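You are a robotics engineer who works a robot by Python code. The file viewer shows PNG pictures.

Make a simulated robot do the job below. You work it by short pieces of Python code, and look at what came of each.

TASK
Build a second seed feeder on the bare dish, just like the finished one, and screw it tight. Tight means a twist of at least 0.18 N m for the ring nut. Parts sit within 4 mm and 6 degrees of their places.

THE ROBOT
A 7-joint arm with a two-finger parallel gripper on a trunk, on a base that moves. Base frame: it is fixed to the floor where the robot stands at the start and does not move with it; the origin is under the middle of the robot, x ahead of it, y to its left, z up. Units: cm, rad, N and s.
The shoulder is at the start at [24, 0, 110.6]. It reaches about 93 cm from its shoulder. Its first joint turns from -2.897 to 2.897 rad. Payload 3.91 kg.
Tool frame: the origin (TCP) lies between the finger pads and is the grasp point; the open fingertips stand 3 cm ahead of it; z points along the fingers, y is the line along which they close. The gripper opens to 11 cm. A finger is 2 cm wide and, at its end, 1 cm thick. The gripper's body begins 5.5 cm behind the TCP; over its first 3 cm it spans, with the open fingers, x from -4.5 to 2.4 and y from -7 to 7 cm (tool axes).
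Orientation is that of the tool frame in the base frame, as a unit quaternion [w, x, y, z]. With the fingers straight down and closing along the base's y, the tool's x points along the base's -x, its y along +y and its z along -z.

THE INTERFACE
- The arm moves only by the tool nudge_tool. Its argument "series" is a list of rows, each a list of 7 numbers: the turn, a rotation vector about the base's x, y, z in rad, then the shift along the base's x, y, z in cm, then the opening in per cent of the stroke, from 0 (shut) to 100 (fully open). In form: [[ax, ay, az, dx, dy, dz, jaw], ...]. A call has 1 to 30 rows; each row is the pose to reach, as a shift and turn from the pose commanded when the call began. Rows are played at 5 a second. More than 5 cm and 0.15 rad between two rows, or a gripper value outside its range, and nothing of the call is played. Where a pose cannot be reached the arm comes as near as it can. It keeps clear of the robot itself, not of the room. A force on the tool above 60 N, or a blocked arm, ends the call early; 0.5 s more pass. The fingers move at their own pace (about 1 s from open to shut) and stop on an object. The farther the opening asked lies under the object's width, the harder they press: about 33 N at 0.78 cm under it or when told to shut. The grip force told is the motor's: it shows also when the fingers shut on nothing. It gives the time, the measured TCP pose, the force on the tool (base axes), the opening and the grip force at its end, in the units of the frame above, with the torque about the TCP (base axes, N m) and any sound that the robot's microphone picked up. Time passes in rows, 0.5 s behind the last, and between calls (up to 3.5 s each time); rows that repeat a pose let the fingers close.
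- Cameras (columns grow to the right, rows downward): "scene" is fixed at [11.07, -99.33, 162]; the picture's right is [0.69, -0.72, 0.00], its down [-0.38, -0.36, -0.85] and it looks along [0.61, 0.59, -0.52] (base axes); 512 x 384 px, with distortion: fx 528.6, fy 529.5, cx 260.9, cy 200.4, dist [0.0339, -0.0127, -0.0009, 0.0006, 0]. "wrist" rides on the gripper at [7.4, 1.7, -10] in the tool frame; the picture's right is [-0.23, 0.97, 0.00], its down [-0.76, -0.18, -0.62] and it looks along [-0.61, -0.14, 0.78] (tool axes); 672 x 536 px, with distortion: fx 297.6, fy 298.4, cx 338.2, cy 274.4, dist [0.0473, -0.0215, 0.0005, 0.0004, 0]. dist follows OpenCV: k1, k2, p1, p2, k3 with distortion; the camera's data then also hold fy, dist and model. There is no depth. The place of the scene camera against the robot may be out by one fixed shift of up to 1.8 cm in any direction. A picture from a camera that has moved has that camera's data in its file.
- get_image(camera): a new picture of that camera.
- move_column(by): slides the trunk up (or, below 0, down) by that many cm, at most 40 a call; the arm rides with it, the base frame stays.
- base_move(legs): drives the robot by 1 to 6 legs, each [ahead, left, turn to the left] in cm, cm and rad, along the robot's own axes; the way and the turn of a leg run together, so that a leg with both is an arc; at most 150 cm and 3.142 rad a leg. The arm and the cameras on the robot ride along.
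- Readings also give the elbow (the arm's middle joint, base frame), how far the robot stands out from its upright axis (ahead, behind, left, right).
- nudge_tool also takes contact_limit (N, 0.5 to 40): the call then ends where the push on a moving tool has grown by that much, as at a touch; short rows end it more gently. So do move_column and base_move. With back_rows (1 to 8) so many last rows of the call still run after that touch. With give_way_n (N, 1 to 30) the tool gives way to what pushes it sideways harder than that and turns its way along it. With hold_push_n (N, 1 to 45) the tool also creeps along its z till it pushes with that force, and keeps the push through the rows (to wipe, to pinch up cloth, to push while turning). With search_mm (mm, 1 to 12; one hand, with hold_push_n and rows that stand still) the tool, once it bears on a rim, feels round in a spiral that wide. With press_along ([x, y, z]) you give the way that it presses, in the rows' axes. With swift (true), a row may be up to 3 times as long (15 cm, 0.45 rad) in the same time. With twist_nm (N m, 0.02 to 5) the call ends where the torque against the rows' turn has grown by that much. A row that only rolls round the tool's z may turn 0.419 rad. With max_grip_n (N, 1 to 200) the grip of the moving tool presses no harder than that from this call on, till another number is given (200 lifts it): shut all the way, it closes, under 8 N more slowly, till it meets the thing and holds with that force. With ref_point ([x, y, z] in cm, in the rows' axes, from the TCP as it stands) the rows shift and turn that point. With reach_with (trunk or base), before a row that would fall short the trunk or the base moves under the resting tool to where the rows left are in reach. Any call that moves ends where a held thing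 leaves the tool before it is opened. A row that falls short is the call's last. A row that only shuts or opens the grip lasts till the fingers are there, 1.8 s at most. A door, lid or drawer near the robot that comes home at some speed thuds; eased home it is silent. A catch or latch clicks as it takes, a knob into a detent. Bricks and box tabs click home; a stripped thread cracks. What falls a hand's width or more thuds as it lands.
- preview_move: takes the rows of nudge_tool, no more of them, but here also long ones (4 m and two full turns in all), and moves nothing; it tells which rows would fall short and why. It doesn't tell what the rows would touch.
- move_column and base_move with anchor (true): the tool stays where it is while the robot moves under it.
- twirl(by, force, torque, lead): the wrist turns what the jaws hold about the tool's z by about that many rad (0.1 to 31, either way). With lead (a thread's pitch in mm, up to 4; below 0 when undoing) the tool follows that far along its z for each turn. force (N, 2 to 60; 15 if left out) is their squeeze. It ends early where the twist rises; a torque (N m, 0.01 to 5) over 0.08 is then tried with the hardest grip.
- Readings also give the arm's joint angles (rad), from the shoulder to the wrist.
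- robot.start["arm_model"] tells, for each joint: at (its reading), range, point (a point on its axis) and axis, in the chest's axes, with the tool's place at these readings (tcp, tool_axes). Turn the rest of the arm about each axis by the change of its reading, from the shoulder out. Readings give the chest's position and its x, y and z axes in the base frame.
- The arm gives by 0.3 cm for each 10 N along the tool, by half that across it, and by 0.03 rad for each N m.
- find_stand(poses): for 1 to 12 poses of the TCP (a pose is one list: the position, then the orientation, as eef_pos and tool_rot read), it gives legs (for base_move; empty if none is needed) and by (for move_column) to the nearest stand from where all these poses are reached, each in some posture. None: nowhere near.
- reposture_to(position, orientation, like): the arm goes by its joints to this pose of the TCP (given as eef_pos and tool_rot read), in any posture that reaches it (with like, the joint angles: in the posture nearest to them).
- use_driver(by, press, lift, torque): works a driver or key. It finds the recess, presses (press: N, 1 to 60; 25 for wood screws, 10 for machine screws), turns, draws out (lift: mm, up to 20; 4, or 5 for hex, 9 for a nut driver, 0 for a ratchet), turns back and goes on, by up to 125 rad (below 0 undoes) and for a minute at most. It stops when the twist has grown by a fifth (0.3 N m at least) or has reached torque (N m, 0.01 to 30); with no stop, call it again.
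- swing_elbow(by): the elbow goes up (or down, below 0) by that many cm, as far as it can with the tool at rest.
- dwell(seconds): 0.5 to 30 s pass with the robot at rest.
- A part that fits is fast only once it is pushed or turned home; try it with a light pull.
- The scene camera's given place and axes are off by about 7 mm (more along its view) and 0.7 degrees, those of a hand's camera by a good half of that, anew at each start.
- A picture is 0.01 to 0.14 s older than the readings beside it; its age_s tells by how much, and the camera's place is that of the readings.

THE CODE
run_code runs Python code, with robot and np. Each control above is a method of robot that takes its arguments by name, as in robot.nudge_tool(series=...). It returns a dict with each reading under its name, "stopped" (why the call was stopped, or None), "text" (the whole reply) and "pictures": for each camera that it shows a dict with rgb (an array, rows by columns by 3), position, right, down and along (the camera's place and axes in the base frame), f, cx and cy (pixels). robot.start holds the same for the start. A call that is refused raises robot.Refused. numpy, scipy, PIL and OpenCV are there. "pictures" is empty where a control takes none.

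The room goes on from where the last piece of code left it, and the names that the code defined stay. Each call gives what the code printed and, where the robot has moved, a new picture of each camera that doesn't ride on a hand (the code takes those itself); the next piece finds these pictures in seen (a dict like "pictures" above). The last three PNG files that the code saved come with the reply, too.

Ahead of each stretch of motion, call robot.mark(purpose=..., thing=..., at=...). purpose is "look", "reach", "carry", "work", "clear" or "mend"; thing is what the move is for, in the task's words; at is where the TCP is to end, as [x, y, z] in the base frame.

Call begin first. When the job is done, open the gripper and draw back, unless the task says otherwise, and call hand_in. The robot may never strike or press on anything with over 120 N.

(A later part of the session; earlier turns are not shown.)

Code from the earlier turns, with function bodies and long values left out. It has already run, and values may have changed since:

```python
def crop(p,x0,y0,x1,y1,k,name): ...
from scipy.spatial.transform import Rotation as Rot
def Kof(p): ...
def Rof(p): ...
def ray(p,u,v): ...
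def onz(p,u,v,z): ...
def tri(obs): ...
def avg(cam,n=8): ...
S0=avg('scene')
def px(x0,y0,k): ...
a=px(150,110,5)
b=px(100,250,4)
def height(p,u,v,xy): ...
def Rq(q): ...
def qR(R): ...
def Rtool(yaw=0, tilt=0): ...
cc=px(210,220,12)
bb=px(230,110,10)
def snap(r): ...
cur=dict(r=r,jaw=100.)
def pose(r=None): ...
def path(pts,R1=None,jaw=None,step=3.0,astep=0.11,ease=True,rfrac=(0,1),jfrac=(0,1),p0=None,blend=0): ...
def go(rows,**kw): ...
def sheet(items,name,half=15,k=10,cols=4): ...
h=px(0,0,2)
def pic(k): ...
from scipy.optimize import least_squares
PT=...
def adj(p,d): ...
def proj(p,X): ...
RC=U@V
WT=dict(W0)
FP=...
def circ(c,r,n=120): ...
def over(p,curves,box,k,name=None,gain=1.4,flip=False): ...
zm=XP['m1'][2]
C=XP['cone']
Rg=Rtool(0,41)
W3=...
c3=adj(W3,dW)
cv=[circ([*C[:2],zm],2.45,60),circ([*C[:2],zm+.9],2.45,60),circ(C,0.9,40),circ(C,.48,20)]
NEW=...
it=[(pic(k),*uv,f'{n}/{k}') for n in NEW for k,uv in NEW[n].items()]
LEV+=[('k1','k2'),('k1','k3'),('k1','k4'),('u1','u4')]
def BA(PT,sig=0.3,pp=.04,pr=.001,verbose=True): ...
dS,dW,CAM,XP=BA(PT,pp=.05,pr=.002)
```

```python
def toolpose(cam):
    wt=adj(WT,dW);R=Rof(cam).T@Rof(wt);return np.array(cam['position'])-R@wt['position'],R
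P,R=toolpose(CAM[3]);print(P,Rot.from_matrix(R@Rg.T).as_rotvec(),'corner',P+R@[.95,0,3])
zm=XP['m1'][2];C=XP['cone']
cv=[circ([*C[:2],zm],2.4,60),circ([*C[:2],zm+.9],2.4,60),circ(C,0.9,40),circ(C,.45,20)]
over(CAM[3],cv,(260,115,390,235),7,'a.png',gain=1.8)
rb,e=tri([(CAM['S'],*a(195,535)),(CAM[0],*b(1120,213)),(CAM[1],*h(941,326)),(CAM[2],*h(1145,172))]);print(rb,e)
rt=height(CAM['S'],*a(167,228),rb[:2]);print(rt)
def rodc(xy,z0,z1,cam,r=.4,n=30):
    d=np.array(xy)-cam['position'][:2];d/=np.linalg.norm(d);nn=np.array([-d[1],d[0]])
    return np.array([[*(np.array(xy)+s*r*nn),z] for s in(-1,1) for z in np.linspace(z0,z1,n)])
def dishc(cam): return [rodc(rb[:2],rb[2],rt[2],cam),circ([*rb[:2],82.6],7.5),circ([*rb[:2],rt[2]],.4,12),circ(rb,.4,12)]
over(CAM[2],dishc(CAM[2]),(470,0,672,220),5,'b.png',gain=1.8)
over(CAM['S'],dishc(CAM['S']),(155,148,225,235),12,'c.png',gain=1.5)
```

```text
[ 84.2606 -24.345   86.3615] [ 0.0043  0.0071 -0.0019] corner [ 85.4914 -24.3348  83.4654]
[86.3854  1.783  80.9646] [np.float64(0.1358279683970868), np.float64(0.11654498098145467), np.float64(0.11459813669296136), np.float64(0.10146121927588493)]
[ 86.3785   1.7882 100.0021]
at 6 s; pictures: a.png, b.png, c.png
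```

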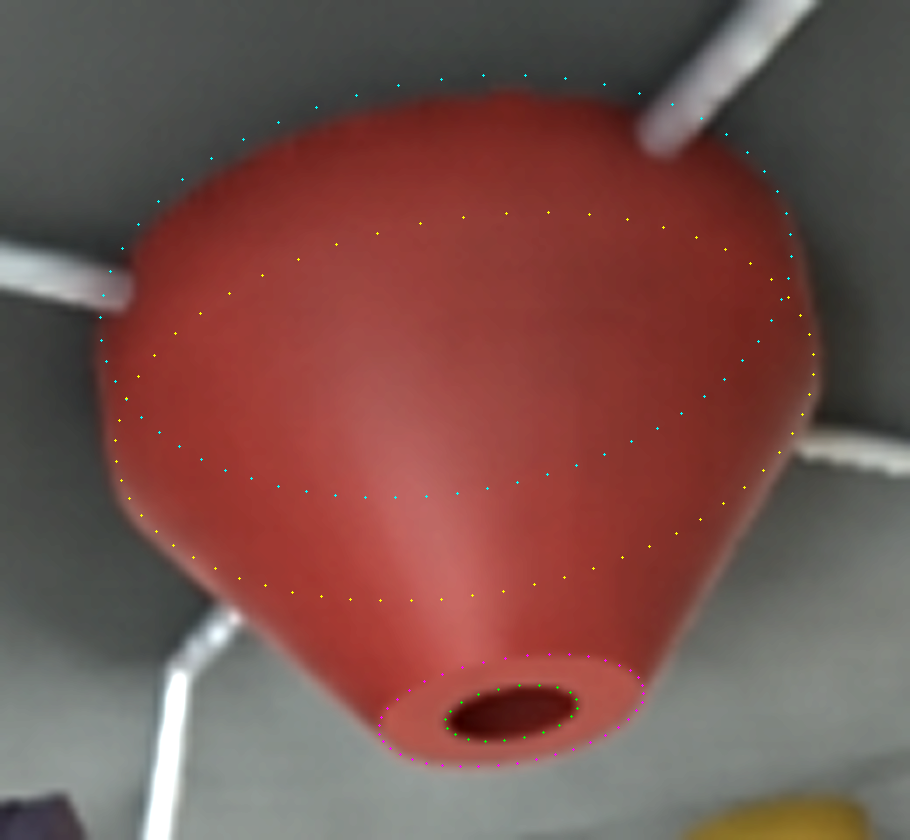

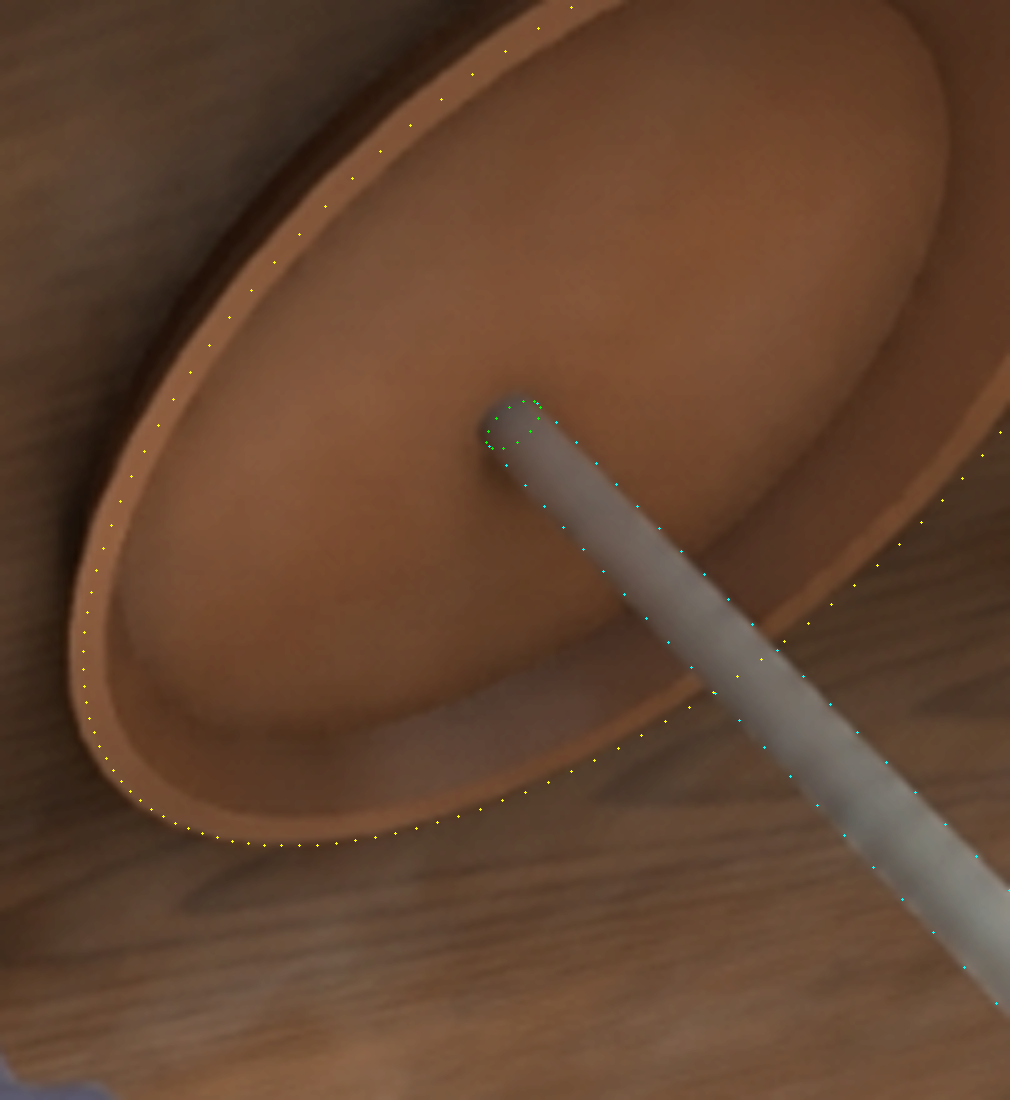

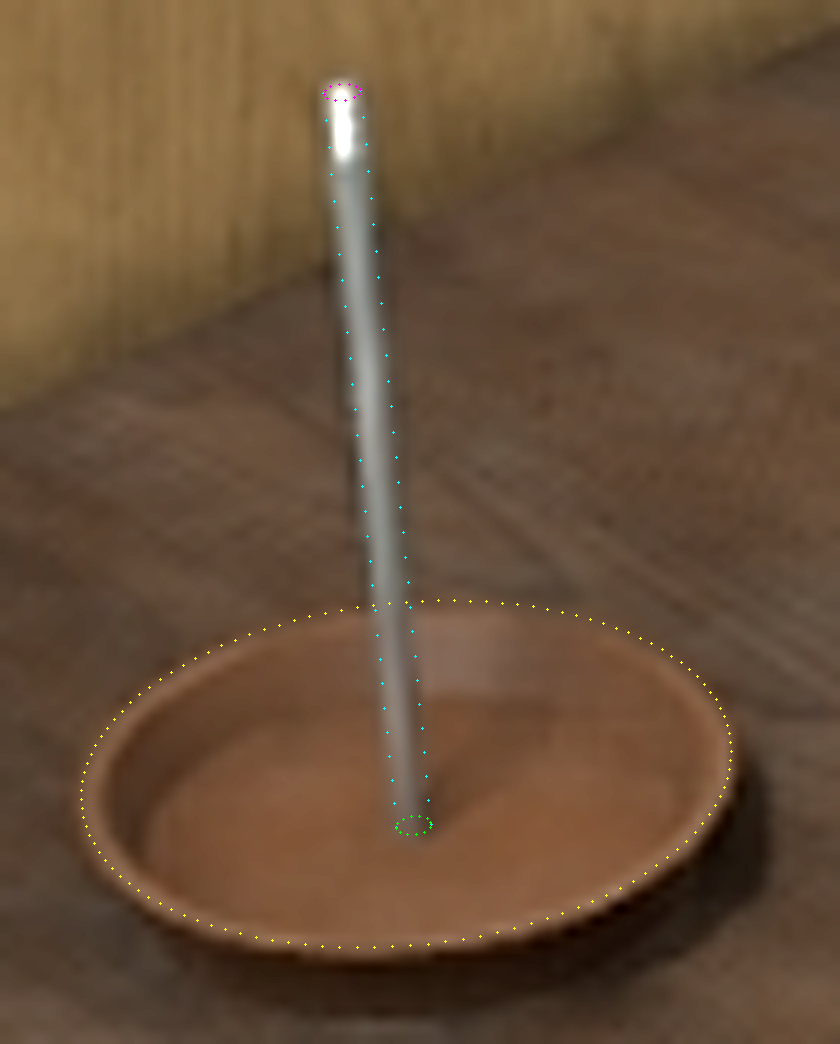

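```python
def rel(d,n,jaw=None,rv=(0,0,0)):
    j0=cur['jaw'];j1=j0 if jaw is None else jaw
    return [[float(x) for x in [*(np.array(rv)*i/n),*(np.array(d)*i/n),j0+(j1-j0)*i/n]] for i in range(1,n+1)]
robot.mark(purpose='reach',thing='perch ring with cone',at=[84.25,-24.5,83.8])
r=go(rel([0.03,-0.21,-2.58],3,jaw=54,rv=(-0.003,-0.004,0)),contact_limit=4)
if not r['stopped']:
    r=go(rel([0,0,0],1,jaw=0))
S4,W4=snap(r);over(W4,[],(0,0,672,400),2,'w.png');over(S4,[],(170,180,310,290),7,'a.png')
```

```text
clock: 7.4
eef_pos: [84.18, -24.66, 83.84]
tool_rot: [0.352, 0.001, 0.936, 0.0]
contact_force: [-0.4, -0.4, 0.3]
moment: [0.02, 0.0, -0.03]
width: 5.93
grasp_force: 0.1
joint angles: [-0.81, 1.646, 2.026, 2.515, 2.62, 1.436, 1.229]
elbow: [73.07, 9.28, 111.87]
joints allow a turn about the tool's z of: [2.269, -4.887]
clock: 8.4
eef_pos: [84.18, -24.66, 83.84]
tool_rot: [0.352, 0.001, 0.936, 0.0]
contact_force: [0.6, -0.2, 0.2]
mean force: [-0.08, 0.07, 0.23]
moment: [0.0, 0.01, 0.0]
width: 4.84
grasp_force: 32.9
joint angles: [-0.81, 1.646, 2.028, 2.515, 2.62, 1.438, 1.229]
elbow: [73.56, 9.28, 111.72]
joints allow a turn about the tool's z of: [2.269, -4.887]
snap 4
at 8 s; pictures: scene, w.png, a.png
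```

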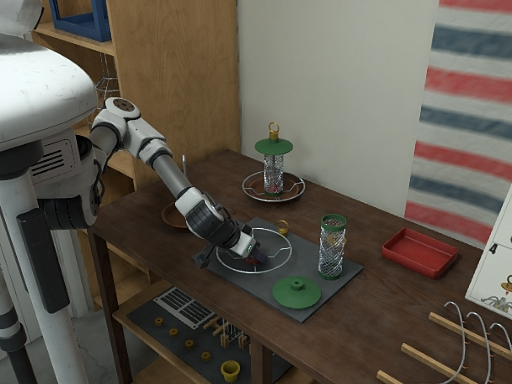

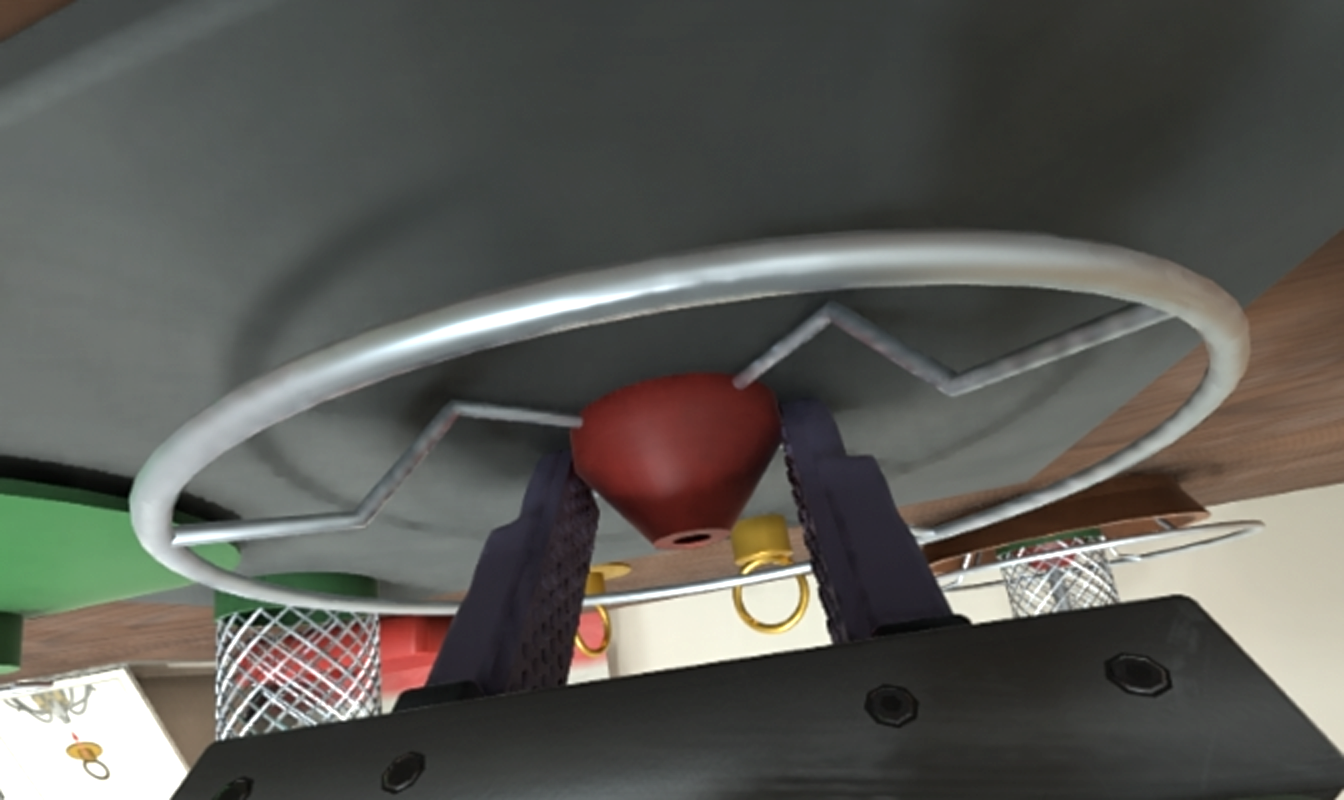

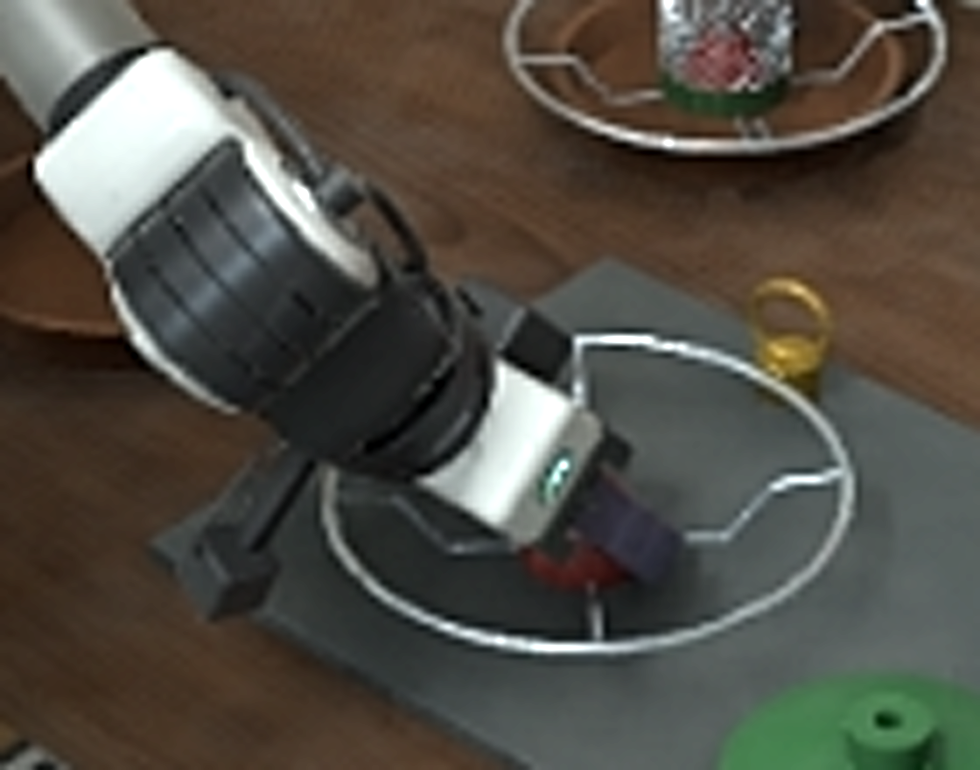

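```python
zr=83.55
F1=onz(CAM['S'],*bb(133,785),zr);F2=onz(CAM['S'],*bb(738,722),zr);FC=(F1+F2)/2;print(F1,F2,FC,np.degrees(np.arctan2(*(F2-F1)[[1,0]])))
F3=onz(CAM[1],*h(907,573),zr);F4=onz(CAM[1],*h(750,622),zr);print(F3,F4,np.degrees(np.arctan2(*(F3-F4)[[1,0]])),np.degrees(np.arctan2(*(XP['j1']-XP['j4'])[[1,0]])))
P4,R4=toolpose(adj(W4,dW));print(P4)
hold=R4.T@(np.array([C[0],P4[1],80.75])-P4);print('cone foot in tool',hold)
ROD=np.array([86.33,1.80]);yawp=8
Rp=Rot.from_euler('z',yawp,degrees=True).as_matrix()@pose()[1]
tgt=np.array([*ROD,101.5])-Rp@hold;print(tgt)
P0=pose()[0]
rows=path([P0+[0.3,0,4],[87.2,-24,95],[87,-19,tgt[2]+1],[86,-6,tgt[2]+1],tgt],Rp,blend=[2,4,5,4],rfrac=(.3,.9),step=3.2)
pv=robot.preview_move(series=rows)['text'];print(len(rows),pv)
print(robot.preview_move(series=rows+[rows[-1][:5]+[rows[-1][5]-20.7,0]])['text'])
if 'fall short' not in pv:
    robot.mark(purpose='carry',thing='perch ring with cone',at=[float(tgt[0]),float(tgt[1]),83.9])
    r=go(rows);S5,W5=snap(r);over(W5,[],(0,0,672,400),2,'w.png');over(S5,[],(110,90,250,230),7,'a.png')
```

```text
[104.7152  -1.2056  83.55  ] [119.794  -11.8699  83.55  ] [112.2546  -6.5377  83.55  ] -35.269497780118556
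[104.7001  -0.8965  83.55  ] [107.3895 -13.8553  83.55  ] 101.7242324563448 92.16208549160203
[ 84.0769 -24.5643  83.7447]
cone foot in tool [0.9109 0.008  3.1778]
[ 84.9359   1.5965 104.4905]
18 every row is in reach
every row is in reach
clock: 12.4
eef_pos: [85.03, 1.65, 104.52]
tool_rot: [0.35, -0.067, 0.934, 0.023]
contact_force: [0.7, 1.0, -1.0]
moment: [0.0, 0.03, -0.01]
width: 4.84
grasp_force: 32.6
joint angles: [-1.768, 1.723, 1.297, 2.456, 1.831, 1.171, 2.176]
elbow: [42.39, 20.64, 117.13]
joints allow a turn about the tool's z of: [0.873, -5.585]
snap 5
at 12 s; pictures: scene, w.png, a.png
```

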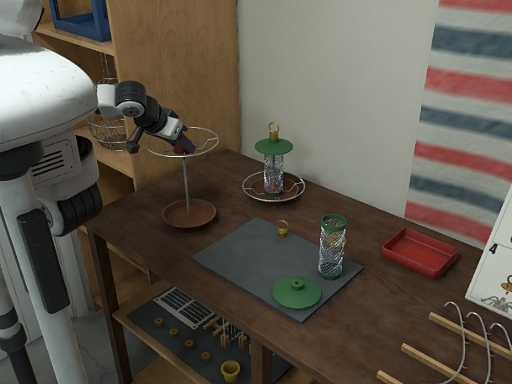

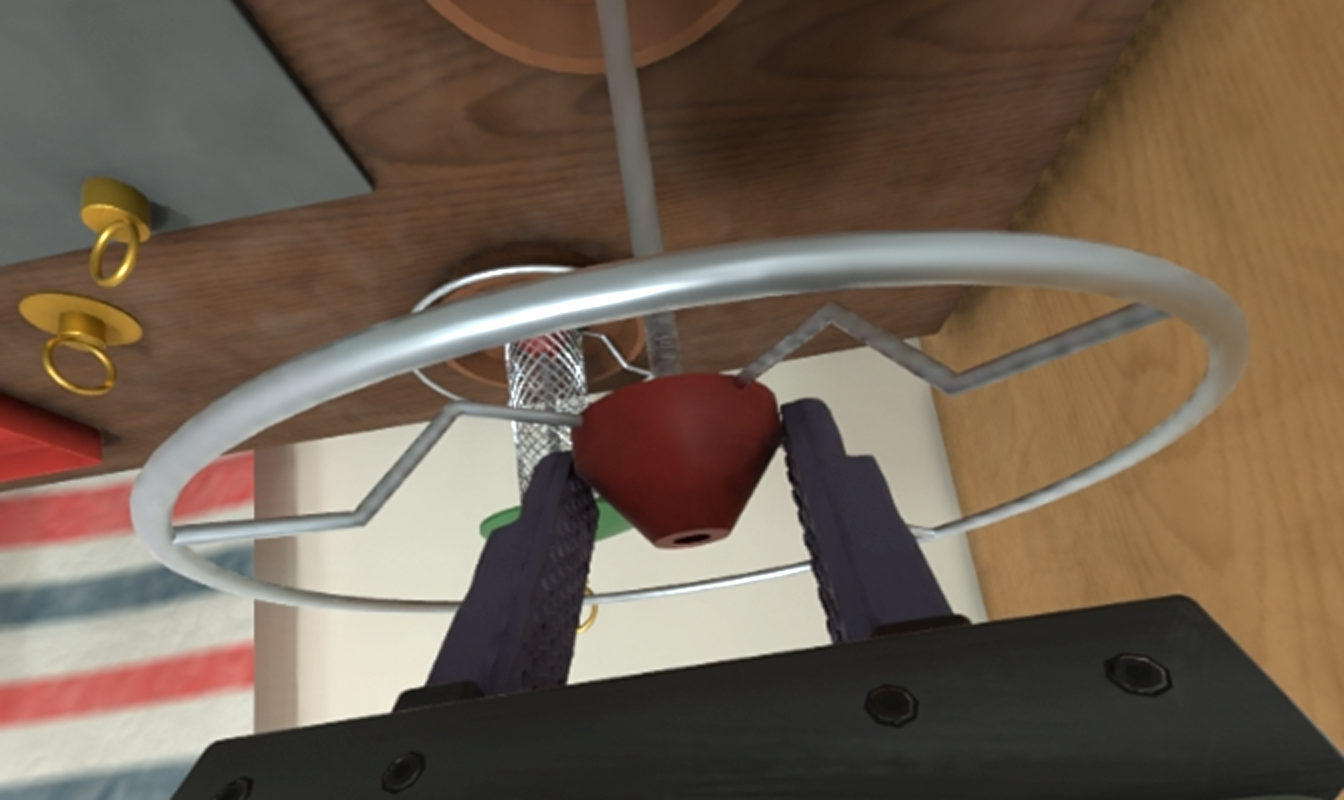

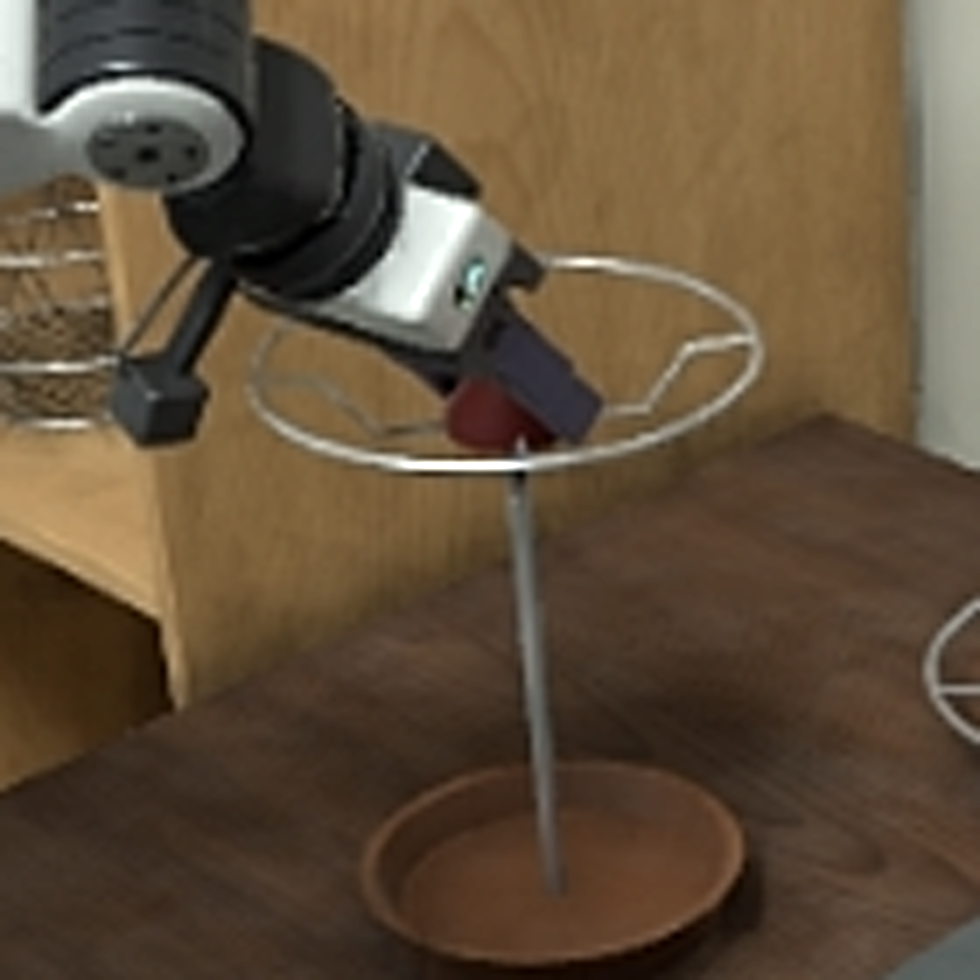

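```python
from scipy.ndimage import map_coordinates as mc, gaussian_filter1d as gf
def feat(p,kind):
    I=p['rgb'].astype(float)
    return {'gray':I@[.299,.587,.114],'b':I[...,2],'r':I[...,0],'g':I[...,1],'b-r':I[...,2]-I[...,0],'g-r':I[...,1]-I[...,0]}[kind]
def rodcenter(cam,xy,zs,r=.4,kind='gray',mode='edge',m=2.5):
    F=feat(cam,kind);out=[]
    for z in zs:
        u0,u1=proj(cam,[[*xy,z],[*xy,z+.1]]);t=(u1-u0)/np.linalg.norm(u1-u0);n=np.array([-t[1],t[0]])
        e=proj(cam,rodc(xy,z,z,cam,r,1));hw=abs((e[1]-e[0])@n)/2
        s=np.arange(-hw-m-1,hw+m+1,.05)
        pr=np.mean([mc(F,[(u0[1]+s*n[1]+k*t[1]),(u0[0]+s*n[0]+k*t[0])],order=3,prefilter=False) for k in(-2,-1,0,1,2)],0)
        g=np.gradient(pr)
        L=abs(s+hw)<m;Rr=abs(s-hw)<m
        sl=s[L][np.argmax(g[L])];sr=s[Rr][np.argmin(g[Rr])]
        out.append((z,u0+n*(sl+sr)/2,(sr-sl)/2/hw*r))
    return out
def lat(cam,uv,xy):
    o,d=ray(cam,*uv);dd=d[:2]/np.linalg.norm(d[:2]);n=np.array([-dd[1],dd[0]]);return float((o[:2]-xy)@n)  # + = left of xy seen from the camera
c5=adj(W5,dW);s5=adj(S5,dS)
for z,u,w_ in rodcenter(c5,ROD,[90,91,92,93,94,95,96],kind='b',m=4): print('W',z,round(lat(c5,u,ROD),3),round(w_,3))
print('S',[round(lat(s5,u,ROD),3) for z,u,w_ in rodcenter(s5,ROD,np.arange(83,94),m=1.5)])
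def ridge(cam,X,kind='gray',m=2.5):
    F=feat(cam,kind);U=proj(cam,X);T=np.roll(U,-1,0)-np.roll(U,1,0);T/=np.linalg.norm(T,axis=1)[:,None];N=np.c_[-T[:,1],T[:,0]]
    s=np.arange(-m,m,.05);out=[]
    for i,(u,n) in enumerate(zip(U,N)):
        pr=mc(F,[u[1]+s*n[1],u[0]+s*n[0]],order=3,prefilter=False);j=np.argmax(pr)
        if 10<j<len(s)-10 and pr[j]-max(pr[0],pr[-1])>15: out.append((i,u+s[j]*n,n))
    return out
def fitring(cam,c0,r=9.2):
    c=np.array(c0,float);d=c[:2]-cam['position'][:2];d/=np.linalg.norm(d);nn=np.array([-d[1],d[0],0])
    x=np.zeros(5)
    def X(x): return Rot.from_rotvec([x[3],x[4],0]).apply(circ([0,0,0],r+x[2],180))+c+nn*x[0]+[0,0,x[1]]
    for it in range(3):
        ob=ridge(cam,X(x));I=[o[0] for o in ob];U=np.array([o[1] for o in ob]);N=np.array([o[2] for o in ob])
        s=least_squares(lambda x:((proj(cam,X(x))[I]-U)*N).sum(1),x,loss='cauchy',f_scale=.2);x=s.x
    return x,len(I),np.median(abs(s.fun))
print('ring at start',fitring(CAM['S'],[C[0],C[1],83.54]))
print('ring now',fitring(s5,[*ROD,104.3]))
P5,R5=toolpose(c5);foot=P5+R5@hold;print('foot',foot)
over(c5,[rodc(ROD,90,104.3,c5),circ(foot+[0,0,2.84],.45,20),circ(foot+[0,0,2.84],.9,30),circ(foot,2.42,60)],(275,145,400,285),8,'a.png',gain=1.8)
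```

```text
W 90 -0.102 0.378
W 91 -0.118 0.363
W 92 -0.086 0.394
W 93 -0.094 0.382
W 94 -0.086 0.393
W 95 -0.088 0.385
W 96 -0.09 0.366
S [0.145, 0.125, 0.099, 0.059, 0.012, -0.006, 0.042, 0.044, 0.038, 0.086, 0.094]
ring at start (array([ 0.0368, -0.0025, -0.0108, -0.0009,  0.0056]), 177, np.float64(0.05059843071066536))
ring now (array([-0.0862, -0.1187,  0.0547, -0.0126,  0.011 ]), 117, np.float64(0.05616269054935796))
foot [ 86.3535   1.7348 101.4444]
at 12 s; pictures: a.png
```

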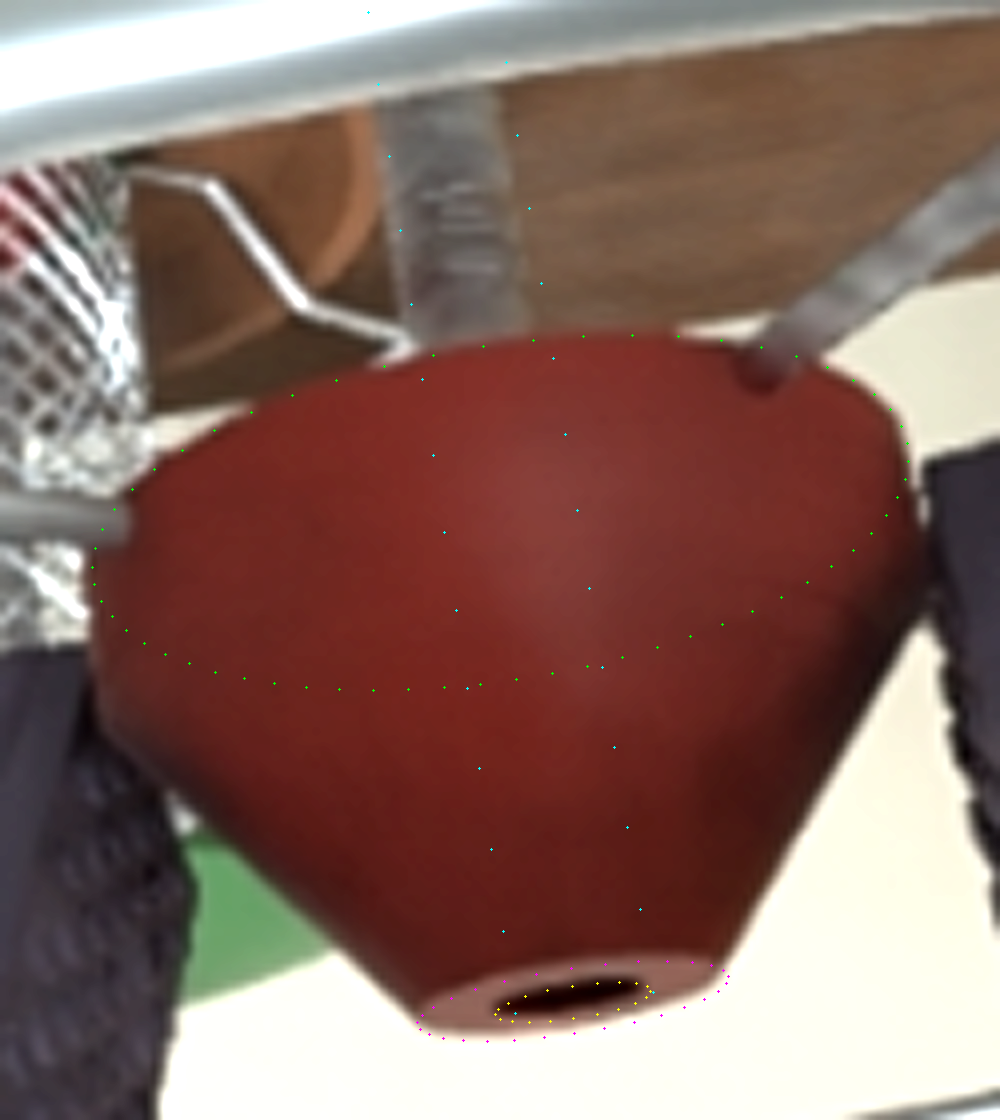

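```python
rows=[[0,0,0,-0.17,0,-0.6,0]]+[[0,0,0,-0.17,0,-0.6-0.45*i,0] for i in range(1,12)]
r=go(rows,contact_limit=3)
S6,W6=snap(r);over(W6,[],(0,0,672,400),2,'w.png');over(S6,[],(110,90,250,240),7,'a.png')
```

```text
clock: 13.9
eef_pos: [84.79, 1.59, 103.16]
tool_rot: [0.35, -0.068, 0.934, 0.024]
contact_force: [-0.2, 0.4, 0.3]
moment: [-0.01, -0.04, 0.02]
width: 4.84
grasp_force: 33.1
joint angles: [-1.775, 1.709, 1.332, 2.473, 1.871, 1.161, 2.162]
elbow: [42.36, 20.96, 116.31]
joints allow a turn about the tool's z of: [0.873, -5.585]
stopped in row 5: the force on the tool changed by as much as was asked; the commanded pose now lies on the row's line, as far along as the tool got
snap 6
at 14 s; pictures: scene, w.png, a.png
```

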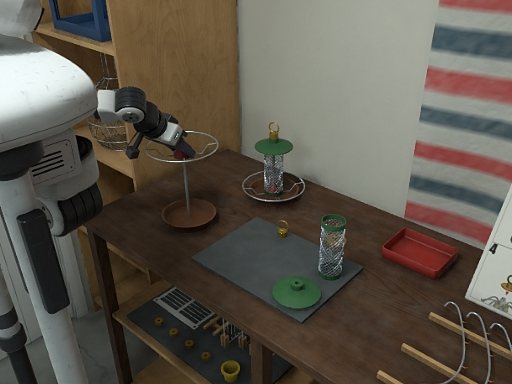

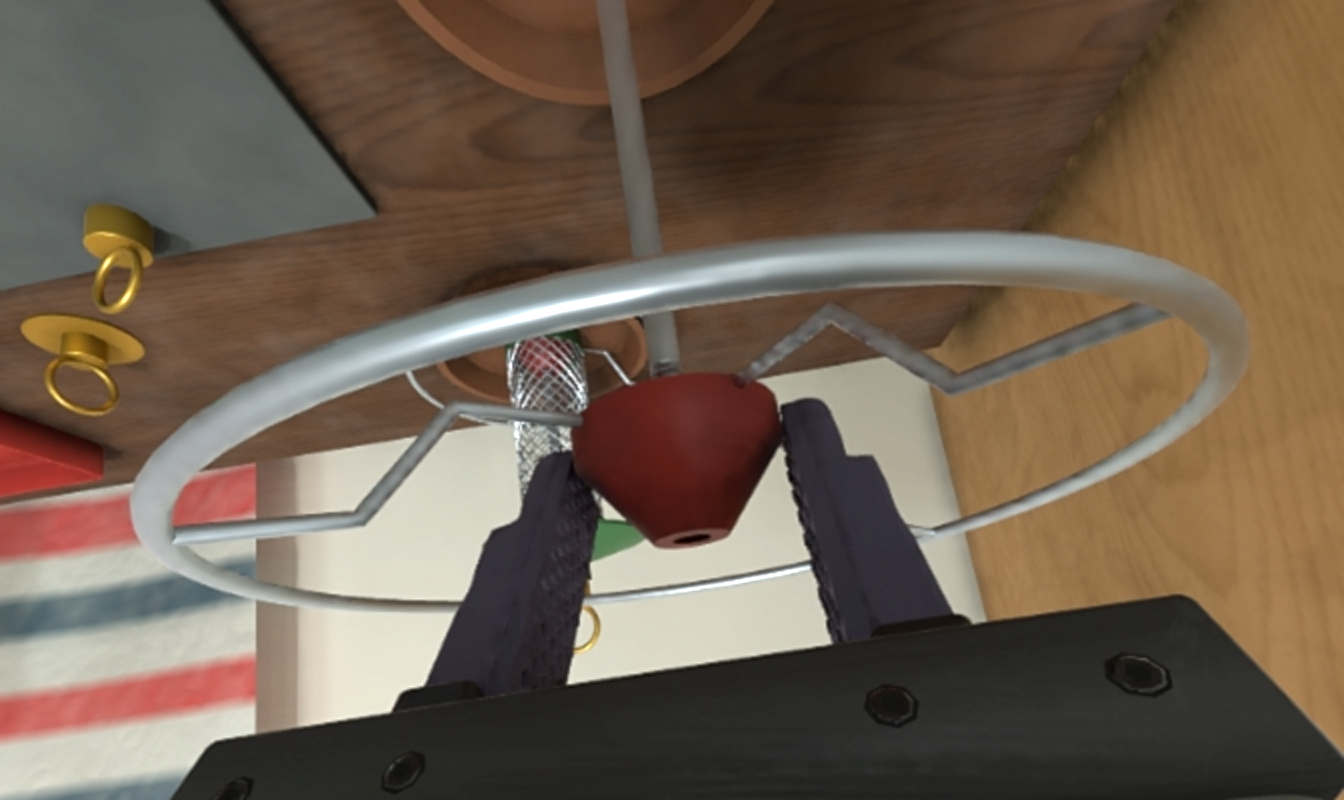

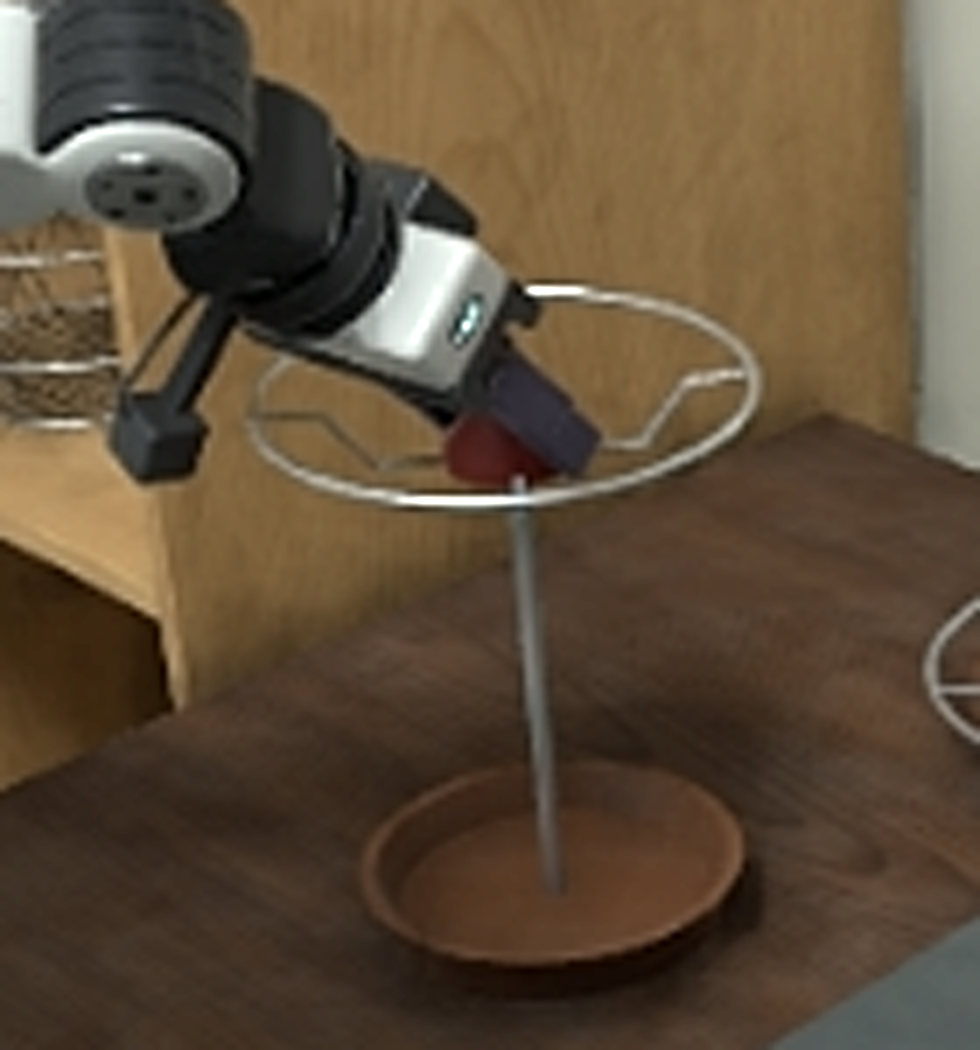

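```python
c6=adj(W6,dW);s6=adj(S6,dS)
print('W',[round(lat(c6,u,ROD),3) for z,u,w_ in rodcenter(c6,ROD,[89,90,91,92,93,94,95,97.6,98],kind='b',m=4)])
P6,R6=toolpose(c6);foot=P6+R6@hold;print('foot',foot)
hp=px(275,145,8)
print('hole lat',lat(c6,hp(571,997),ROD),'cone sides',lat(c6,hp(88,600),ROD),lat(c6,hp(913,480),ROD))
print('ring now',fitring(s6,[*ROD,102.9]))
print('S0 rod',[round(lat(CAM['S'],u,ROD),2) for z,u,w_ in rodcenter(CAM['S'],ROD,np.arange(82,99.5),kind='b',m=1.5)])
print('S0 rod',[round(lat(CAM['S'],u,ROD),2) for z,u,w_ in rodcenter(CAM['S'],ROD,np.arange(82,99.5),kind='b-r',m=1.5)])
print('W2 rod',[(round(lat(CAM[2],u,ROD),2),round(float(w_),2)) for z,u,w_ in rodcenter(CAM[2],ROD,np.arange(83,94),kind='b-r',m=3)], ROD-CAM[2]['position'][:2])
print('W1 rod',[round(lat(CAM[1],u,ROD),2) for z,u,w_ in rodcenter(CAM[1],ROD,np.arange(82,88),kind='b-r',m=2)], ROD-CAM[1]['position'][:2])
def edges(cam,X,kind='gray',m=2.5,sign=1,thr=2):
    F=feat(cam,kind);U=proj(cam,X);T=np.roll(U,-1,0)-np.roll(U,1,0);T/=np.linalg.norm(T,axis=1)[:,None];N=np.c_[-T[:,1],T[:,0]]
    if ((U-U.mean(0))*N).sum()<0:N=-N
    s=np.arange(-m,m,.05);out=[];H,Wd=F.shape
    for i,(u,n) in enumerate(zip(U,N)):
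        if not(4<u[0]<Wd-4 and 4<u[1]<H-4): continue
        pr=mc(F,[u[1]+s*n[1],u[0]+s*n[0]],order=3,prefilter=False);g=-np.gradient(pr)/.05
        g=abs(g) if sign==0 else sign*g
        j=np.argmax(g)
        if 5<j<len(s)-5 and g[j]>thr: out.append((i,u+s[j]*n,n))
    return out
def fitcirc(cams,x0,kind='r',sign=1,m=2.5,free=(0,1,2,3),sel=None,thr=2):
    x=np.array(x0,float);free=list(free)
    for it in range(4):
        OB=[]
        for cam in cams:
            X=circ(x[:3],x[3],180);ob=edges(cam,X,kind,m if it<2 else min(m,2),sign,thr)
            if sel is not None:
                d=x[:2]-cam['position'][:2];d/=np.linalg.norm(d)
                ob=[o for o in ob if sel[0]<=(X[o[0],:2]-x[:2])@d/x[3]<=sel[1]]
            OB.append(([o[0] for o in ob],np.array([o[1] for o in ob]),np.array([o[2] for o in ob])))
        def f(y):
            xx=x.copy();xx[free]=y
            return np.concatenate([((proj(cam,circ(xx[:3],xx[3],180))[I]-U)*N).sum(1) for cam,(I,U,N) in zip(cams,OB) if len(I)])
        s=least_squares(f,x[free],loss='cauchy',f_scale=.3);x[free]=s.x
    return x,[len(o[0]) for o in OB],round(float(np.median(abs(s.fun))),3)
D,*e=fitcirc([CAM['S'],CAM[0],CAM[1],CAM[2],c5,c6],[86.25,1.75,82.5,7.6],m=3);print(D,e)
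for cam in [CAM['S'],s6,CAM[0],CAM[1],CAM[2],c5,c6]: print(fitcirc([cam],D,free=(0,1)))
```

```text
W [-0.189, -0.2, -0.191, -0.19, -0.188, -0.181, -0.191, -0.172, -0.149]
foot [ 86.245    1.6472 100.2302]
hole lat -0.15358774034238207 cone sides -2.627838380870485 2.2827095346177573
ring now (array([ 0.2065,  0.0005,  0.1527, -0.0048,  0.0174]), 116, np.float64(0.0519586718040429))
S0 rod [0.1, 0.13, 0.12, 0.11, 0.13, 0.1, 0.05, 0.05, 0.07, 0.04, 0.02, 0.01, 0.01, 0.02, 0.01, -0.01, -0.03, 0.02]
S0 rod [0.02, 0.01, 0.01, 0.02, 0.01, -0.0, 0.0, 0.03, 0.02, -0.01, -0.01, -0.02, -0.03, -0.02, -0.03, -0.05, -0.08, -0.07]
W2 rod [(-0.08, 0.4), (-0.07, 0.39), (-0.07, 0.4), (-0.07, 0.41), (-0.07, 0.41), (-0.06, 0.39), (-0.06, 0.39), (-0.05, 0.39), (-0.04, 0.41), (-0.07, 0.41), (-0.04, 0.4)] [18.2747 18.9731]
W1 rod [-0.05, -0.04, -0.05, -0.06, -0.06, -0.01] [15.9735 13.0019]
[86.3501  1.7025 82.4358  7.6051] [[179, 131, 157, 115, 43, 11], 0.151]
(array([86.3623,  1.7947, 82.4358,  7.6051]), [178], 0.1)
(array([86.3455,  1.786 , 82.4358,  7.6051]), [177], 0.148)
(array([86.386 ,  1.7177, 82.4358,  7.6051]), [131], 0.098)
(array([86.3492,  1.704 , 82.4358,  7.6051]), [157], 0.1)
(array([86.2947,  1.6643, 82.4358,  7.6051]), [115], 0.1)
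(array([86.3654,  1.7101, 82.4358,  7.6051]), [43], 0.101)
(array([86.579 ,  1.593 , 82.4358,  7.6051]), [55], 0.093)
at 14 s; pictures: none, as the robot has not moved
```

```python
def fitring(cam,c0,r=9.19,kind='gray'):
    c=np.array(c0,float);d=c[:2]-cam['position'][:2];d/=np.linalg.norm(d);nn=np.array([-d[1],d[0],0])
    x=np.zeros(4)
    def X(x): return Rot.from_rotvec([x[2],x[3],0]).apply(circ([0,0,0],r,180))+c+nn*x[0]+[0,0,x[1]]
    for it in range(4):
        ob=ridge(cam,X(x),kind);I=[o[0] for o in ob];U=np.array([o[1] for o in ob]);N=np.array([o[2] for o in ob])
        s=least_squares(lambda x:((proj(cam,X(x))[I]-U)*N).sum(1),x,loss='cauchy',f_scale=.2);x=s.x
    return x,len(I),np.median(abs(s.fun))
for k in('gray','b'):
    print(fitring(s5,[*ROD,104.3],kind=k),fitring(s6,[*ROD,102.9],kind=k))
print(fitcirc([c6],[86.4,1.6,*D[2:]],free=(0,1),m=4),fitcirc([c5],[86.4,1.7,*D[2:]],free=(0,1),m=4))
over(s6,[circ([*ROD,102.9],9.19,90),rodc(ROD,81,100,s6),circ([*ROD,100.1],2.42,30)],(140,125,225,180),15,'a.png',gain=1.3)
over(c6,[circ(D[:3],D[3],180),[XP['m4']]],(170,0,400,120),5,'b.png')
over(c5,[circ(D[:3],D[3],180),[XP['m4']]],(170,0,400,120),5,'c.png')
```

```text
(array([-0.1509, -0.1484, -0.0143,  0.0064]), 118, np.float64(0.09144557924262431)) (array([ 0.0425, -0.0894, -0.012 ,  0.0054]), 122, np.float64(0.09996423622127432))
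(array([-0.133 , -0.1449, -0.0125,  0.0071]), 125, np.float64(0.09628325817361115)) (array([ 0.0554, -0.0965, -0.0122,  0.005 ]), 134, np.float64(0.09824573049021545))
(array([86.5792,  1.5934, 82.4358,  7.6051]), [55], 0.094) (array([86.3652,  1.7101, 82.4358,  7.6051]), [43], 0.101)
at 14 s; pictures: a.png, b.png, c.png
```

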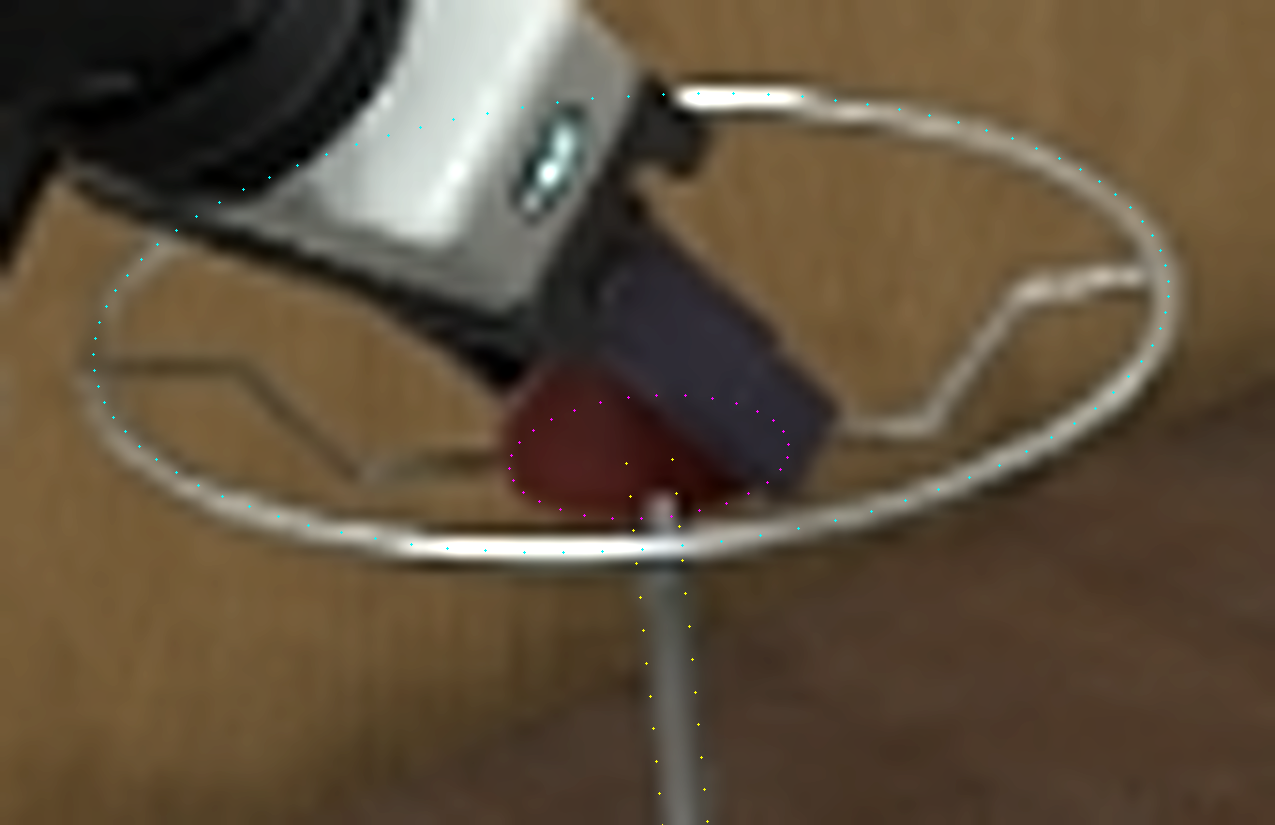

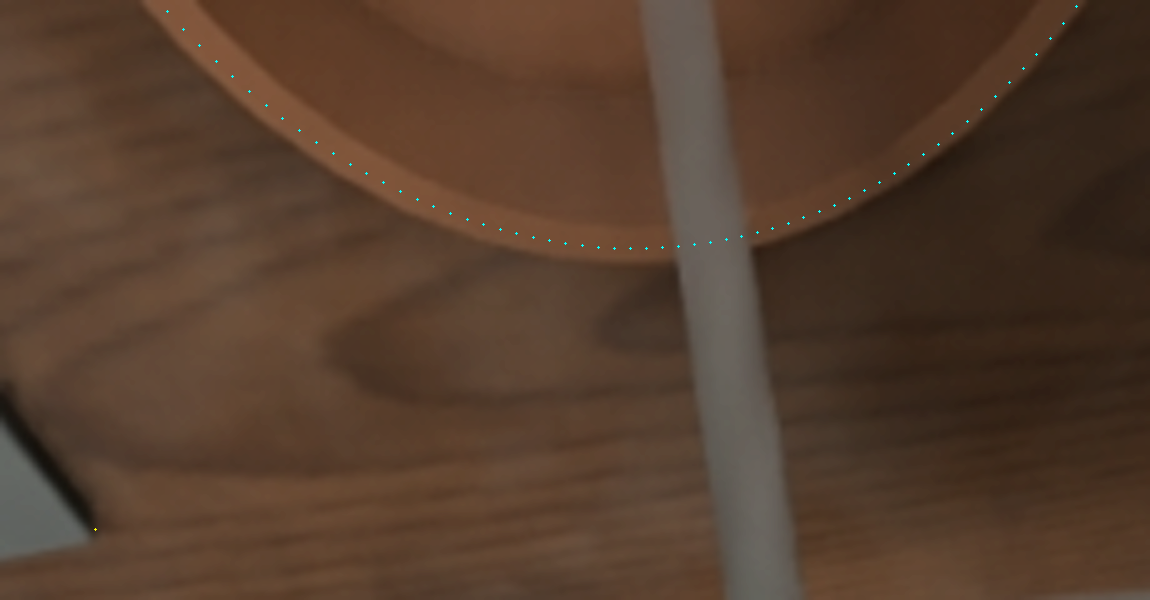

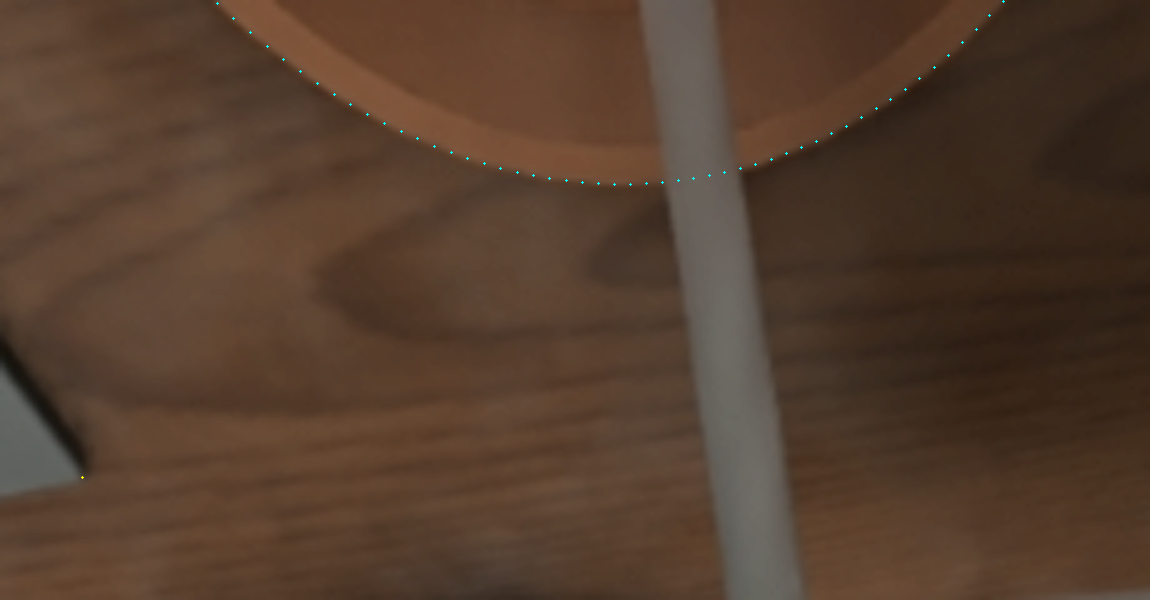

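```python
rows=[[0,0,0,0.13,0,0.05,0],[0,0,0,0.13,0,-0.05,0],[0,0,0,0.13,0,-0.2,0]]+[[0,0,0,0.13,0,-0.4*i,0] for i in range(1,11)]
r=go(rows,contact_limit=4)
S7,W7=snap(r);over(W7,[],(0,0,672,400),2,'w.png');over(S7,[],(110,90,250,240),7,'a.png')
```

```text
clock: 16.9
eef_pos: [85.03, 1.61, 99.03]
tool_rot: [0.35, -0.067, 0.934, 0.023]
contact_force: [-0.2, 0.5, -1.9]
moment: [0.01, 0.02, 0.02]
width: 4.84
grasp_force: 33.1
joint angles: [-1.766, 1.662, 1.457, 2.494, 2.014, 1.131, 2.128]
elbow: [42.81, 21.42, 114.15]
joints allow a turn about the tool's z of: [0.873, -5.76]
snap 7
at 17 s; pictures: scene, w.png, a.png
```

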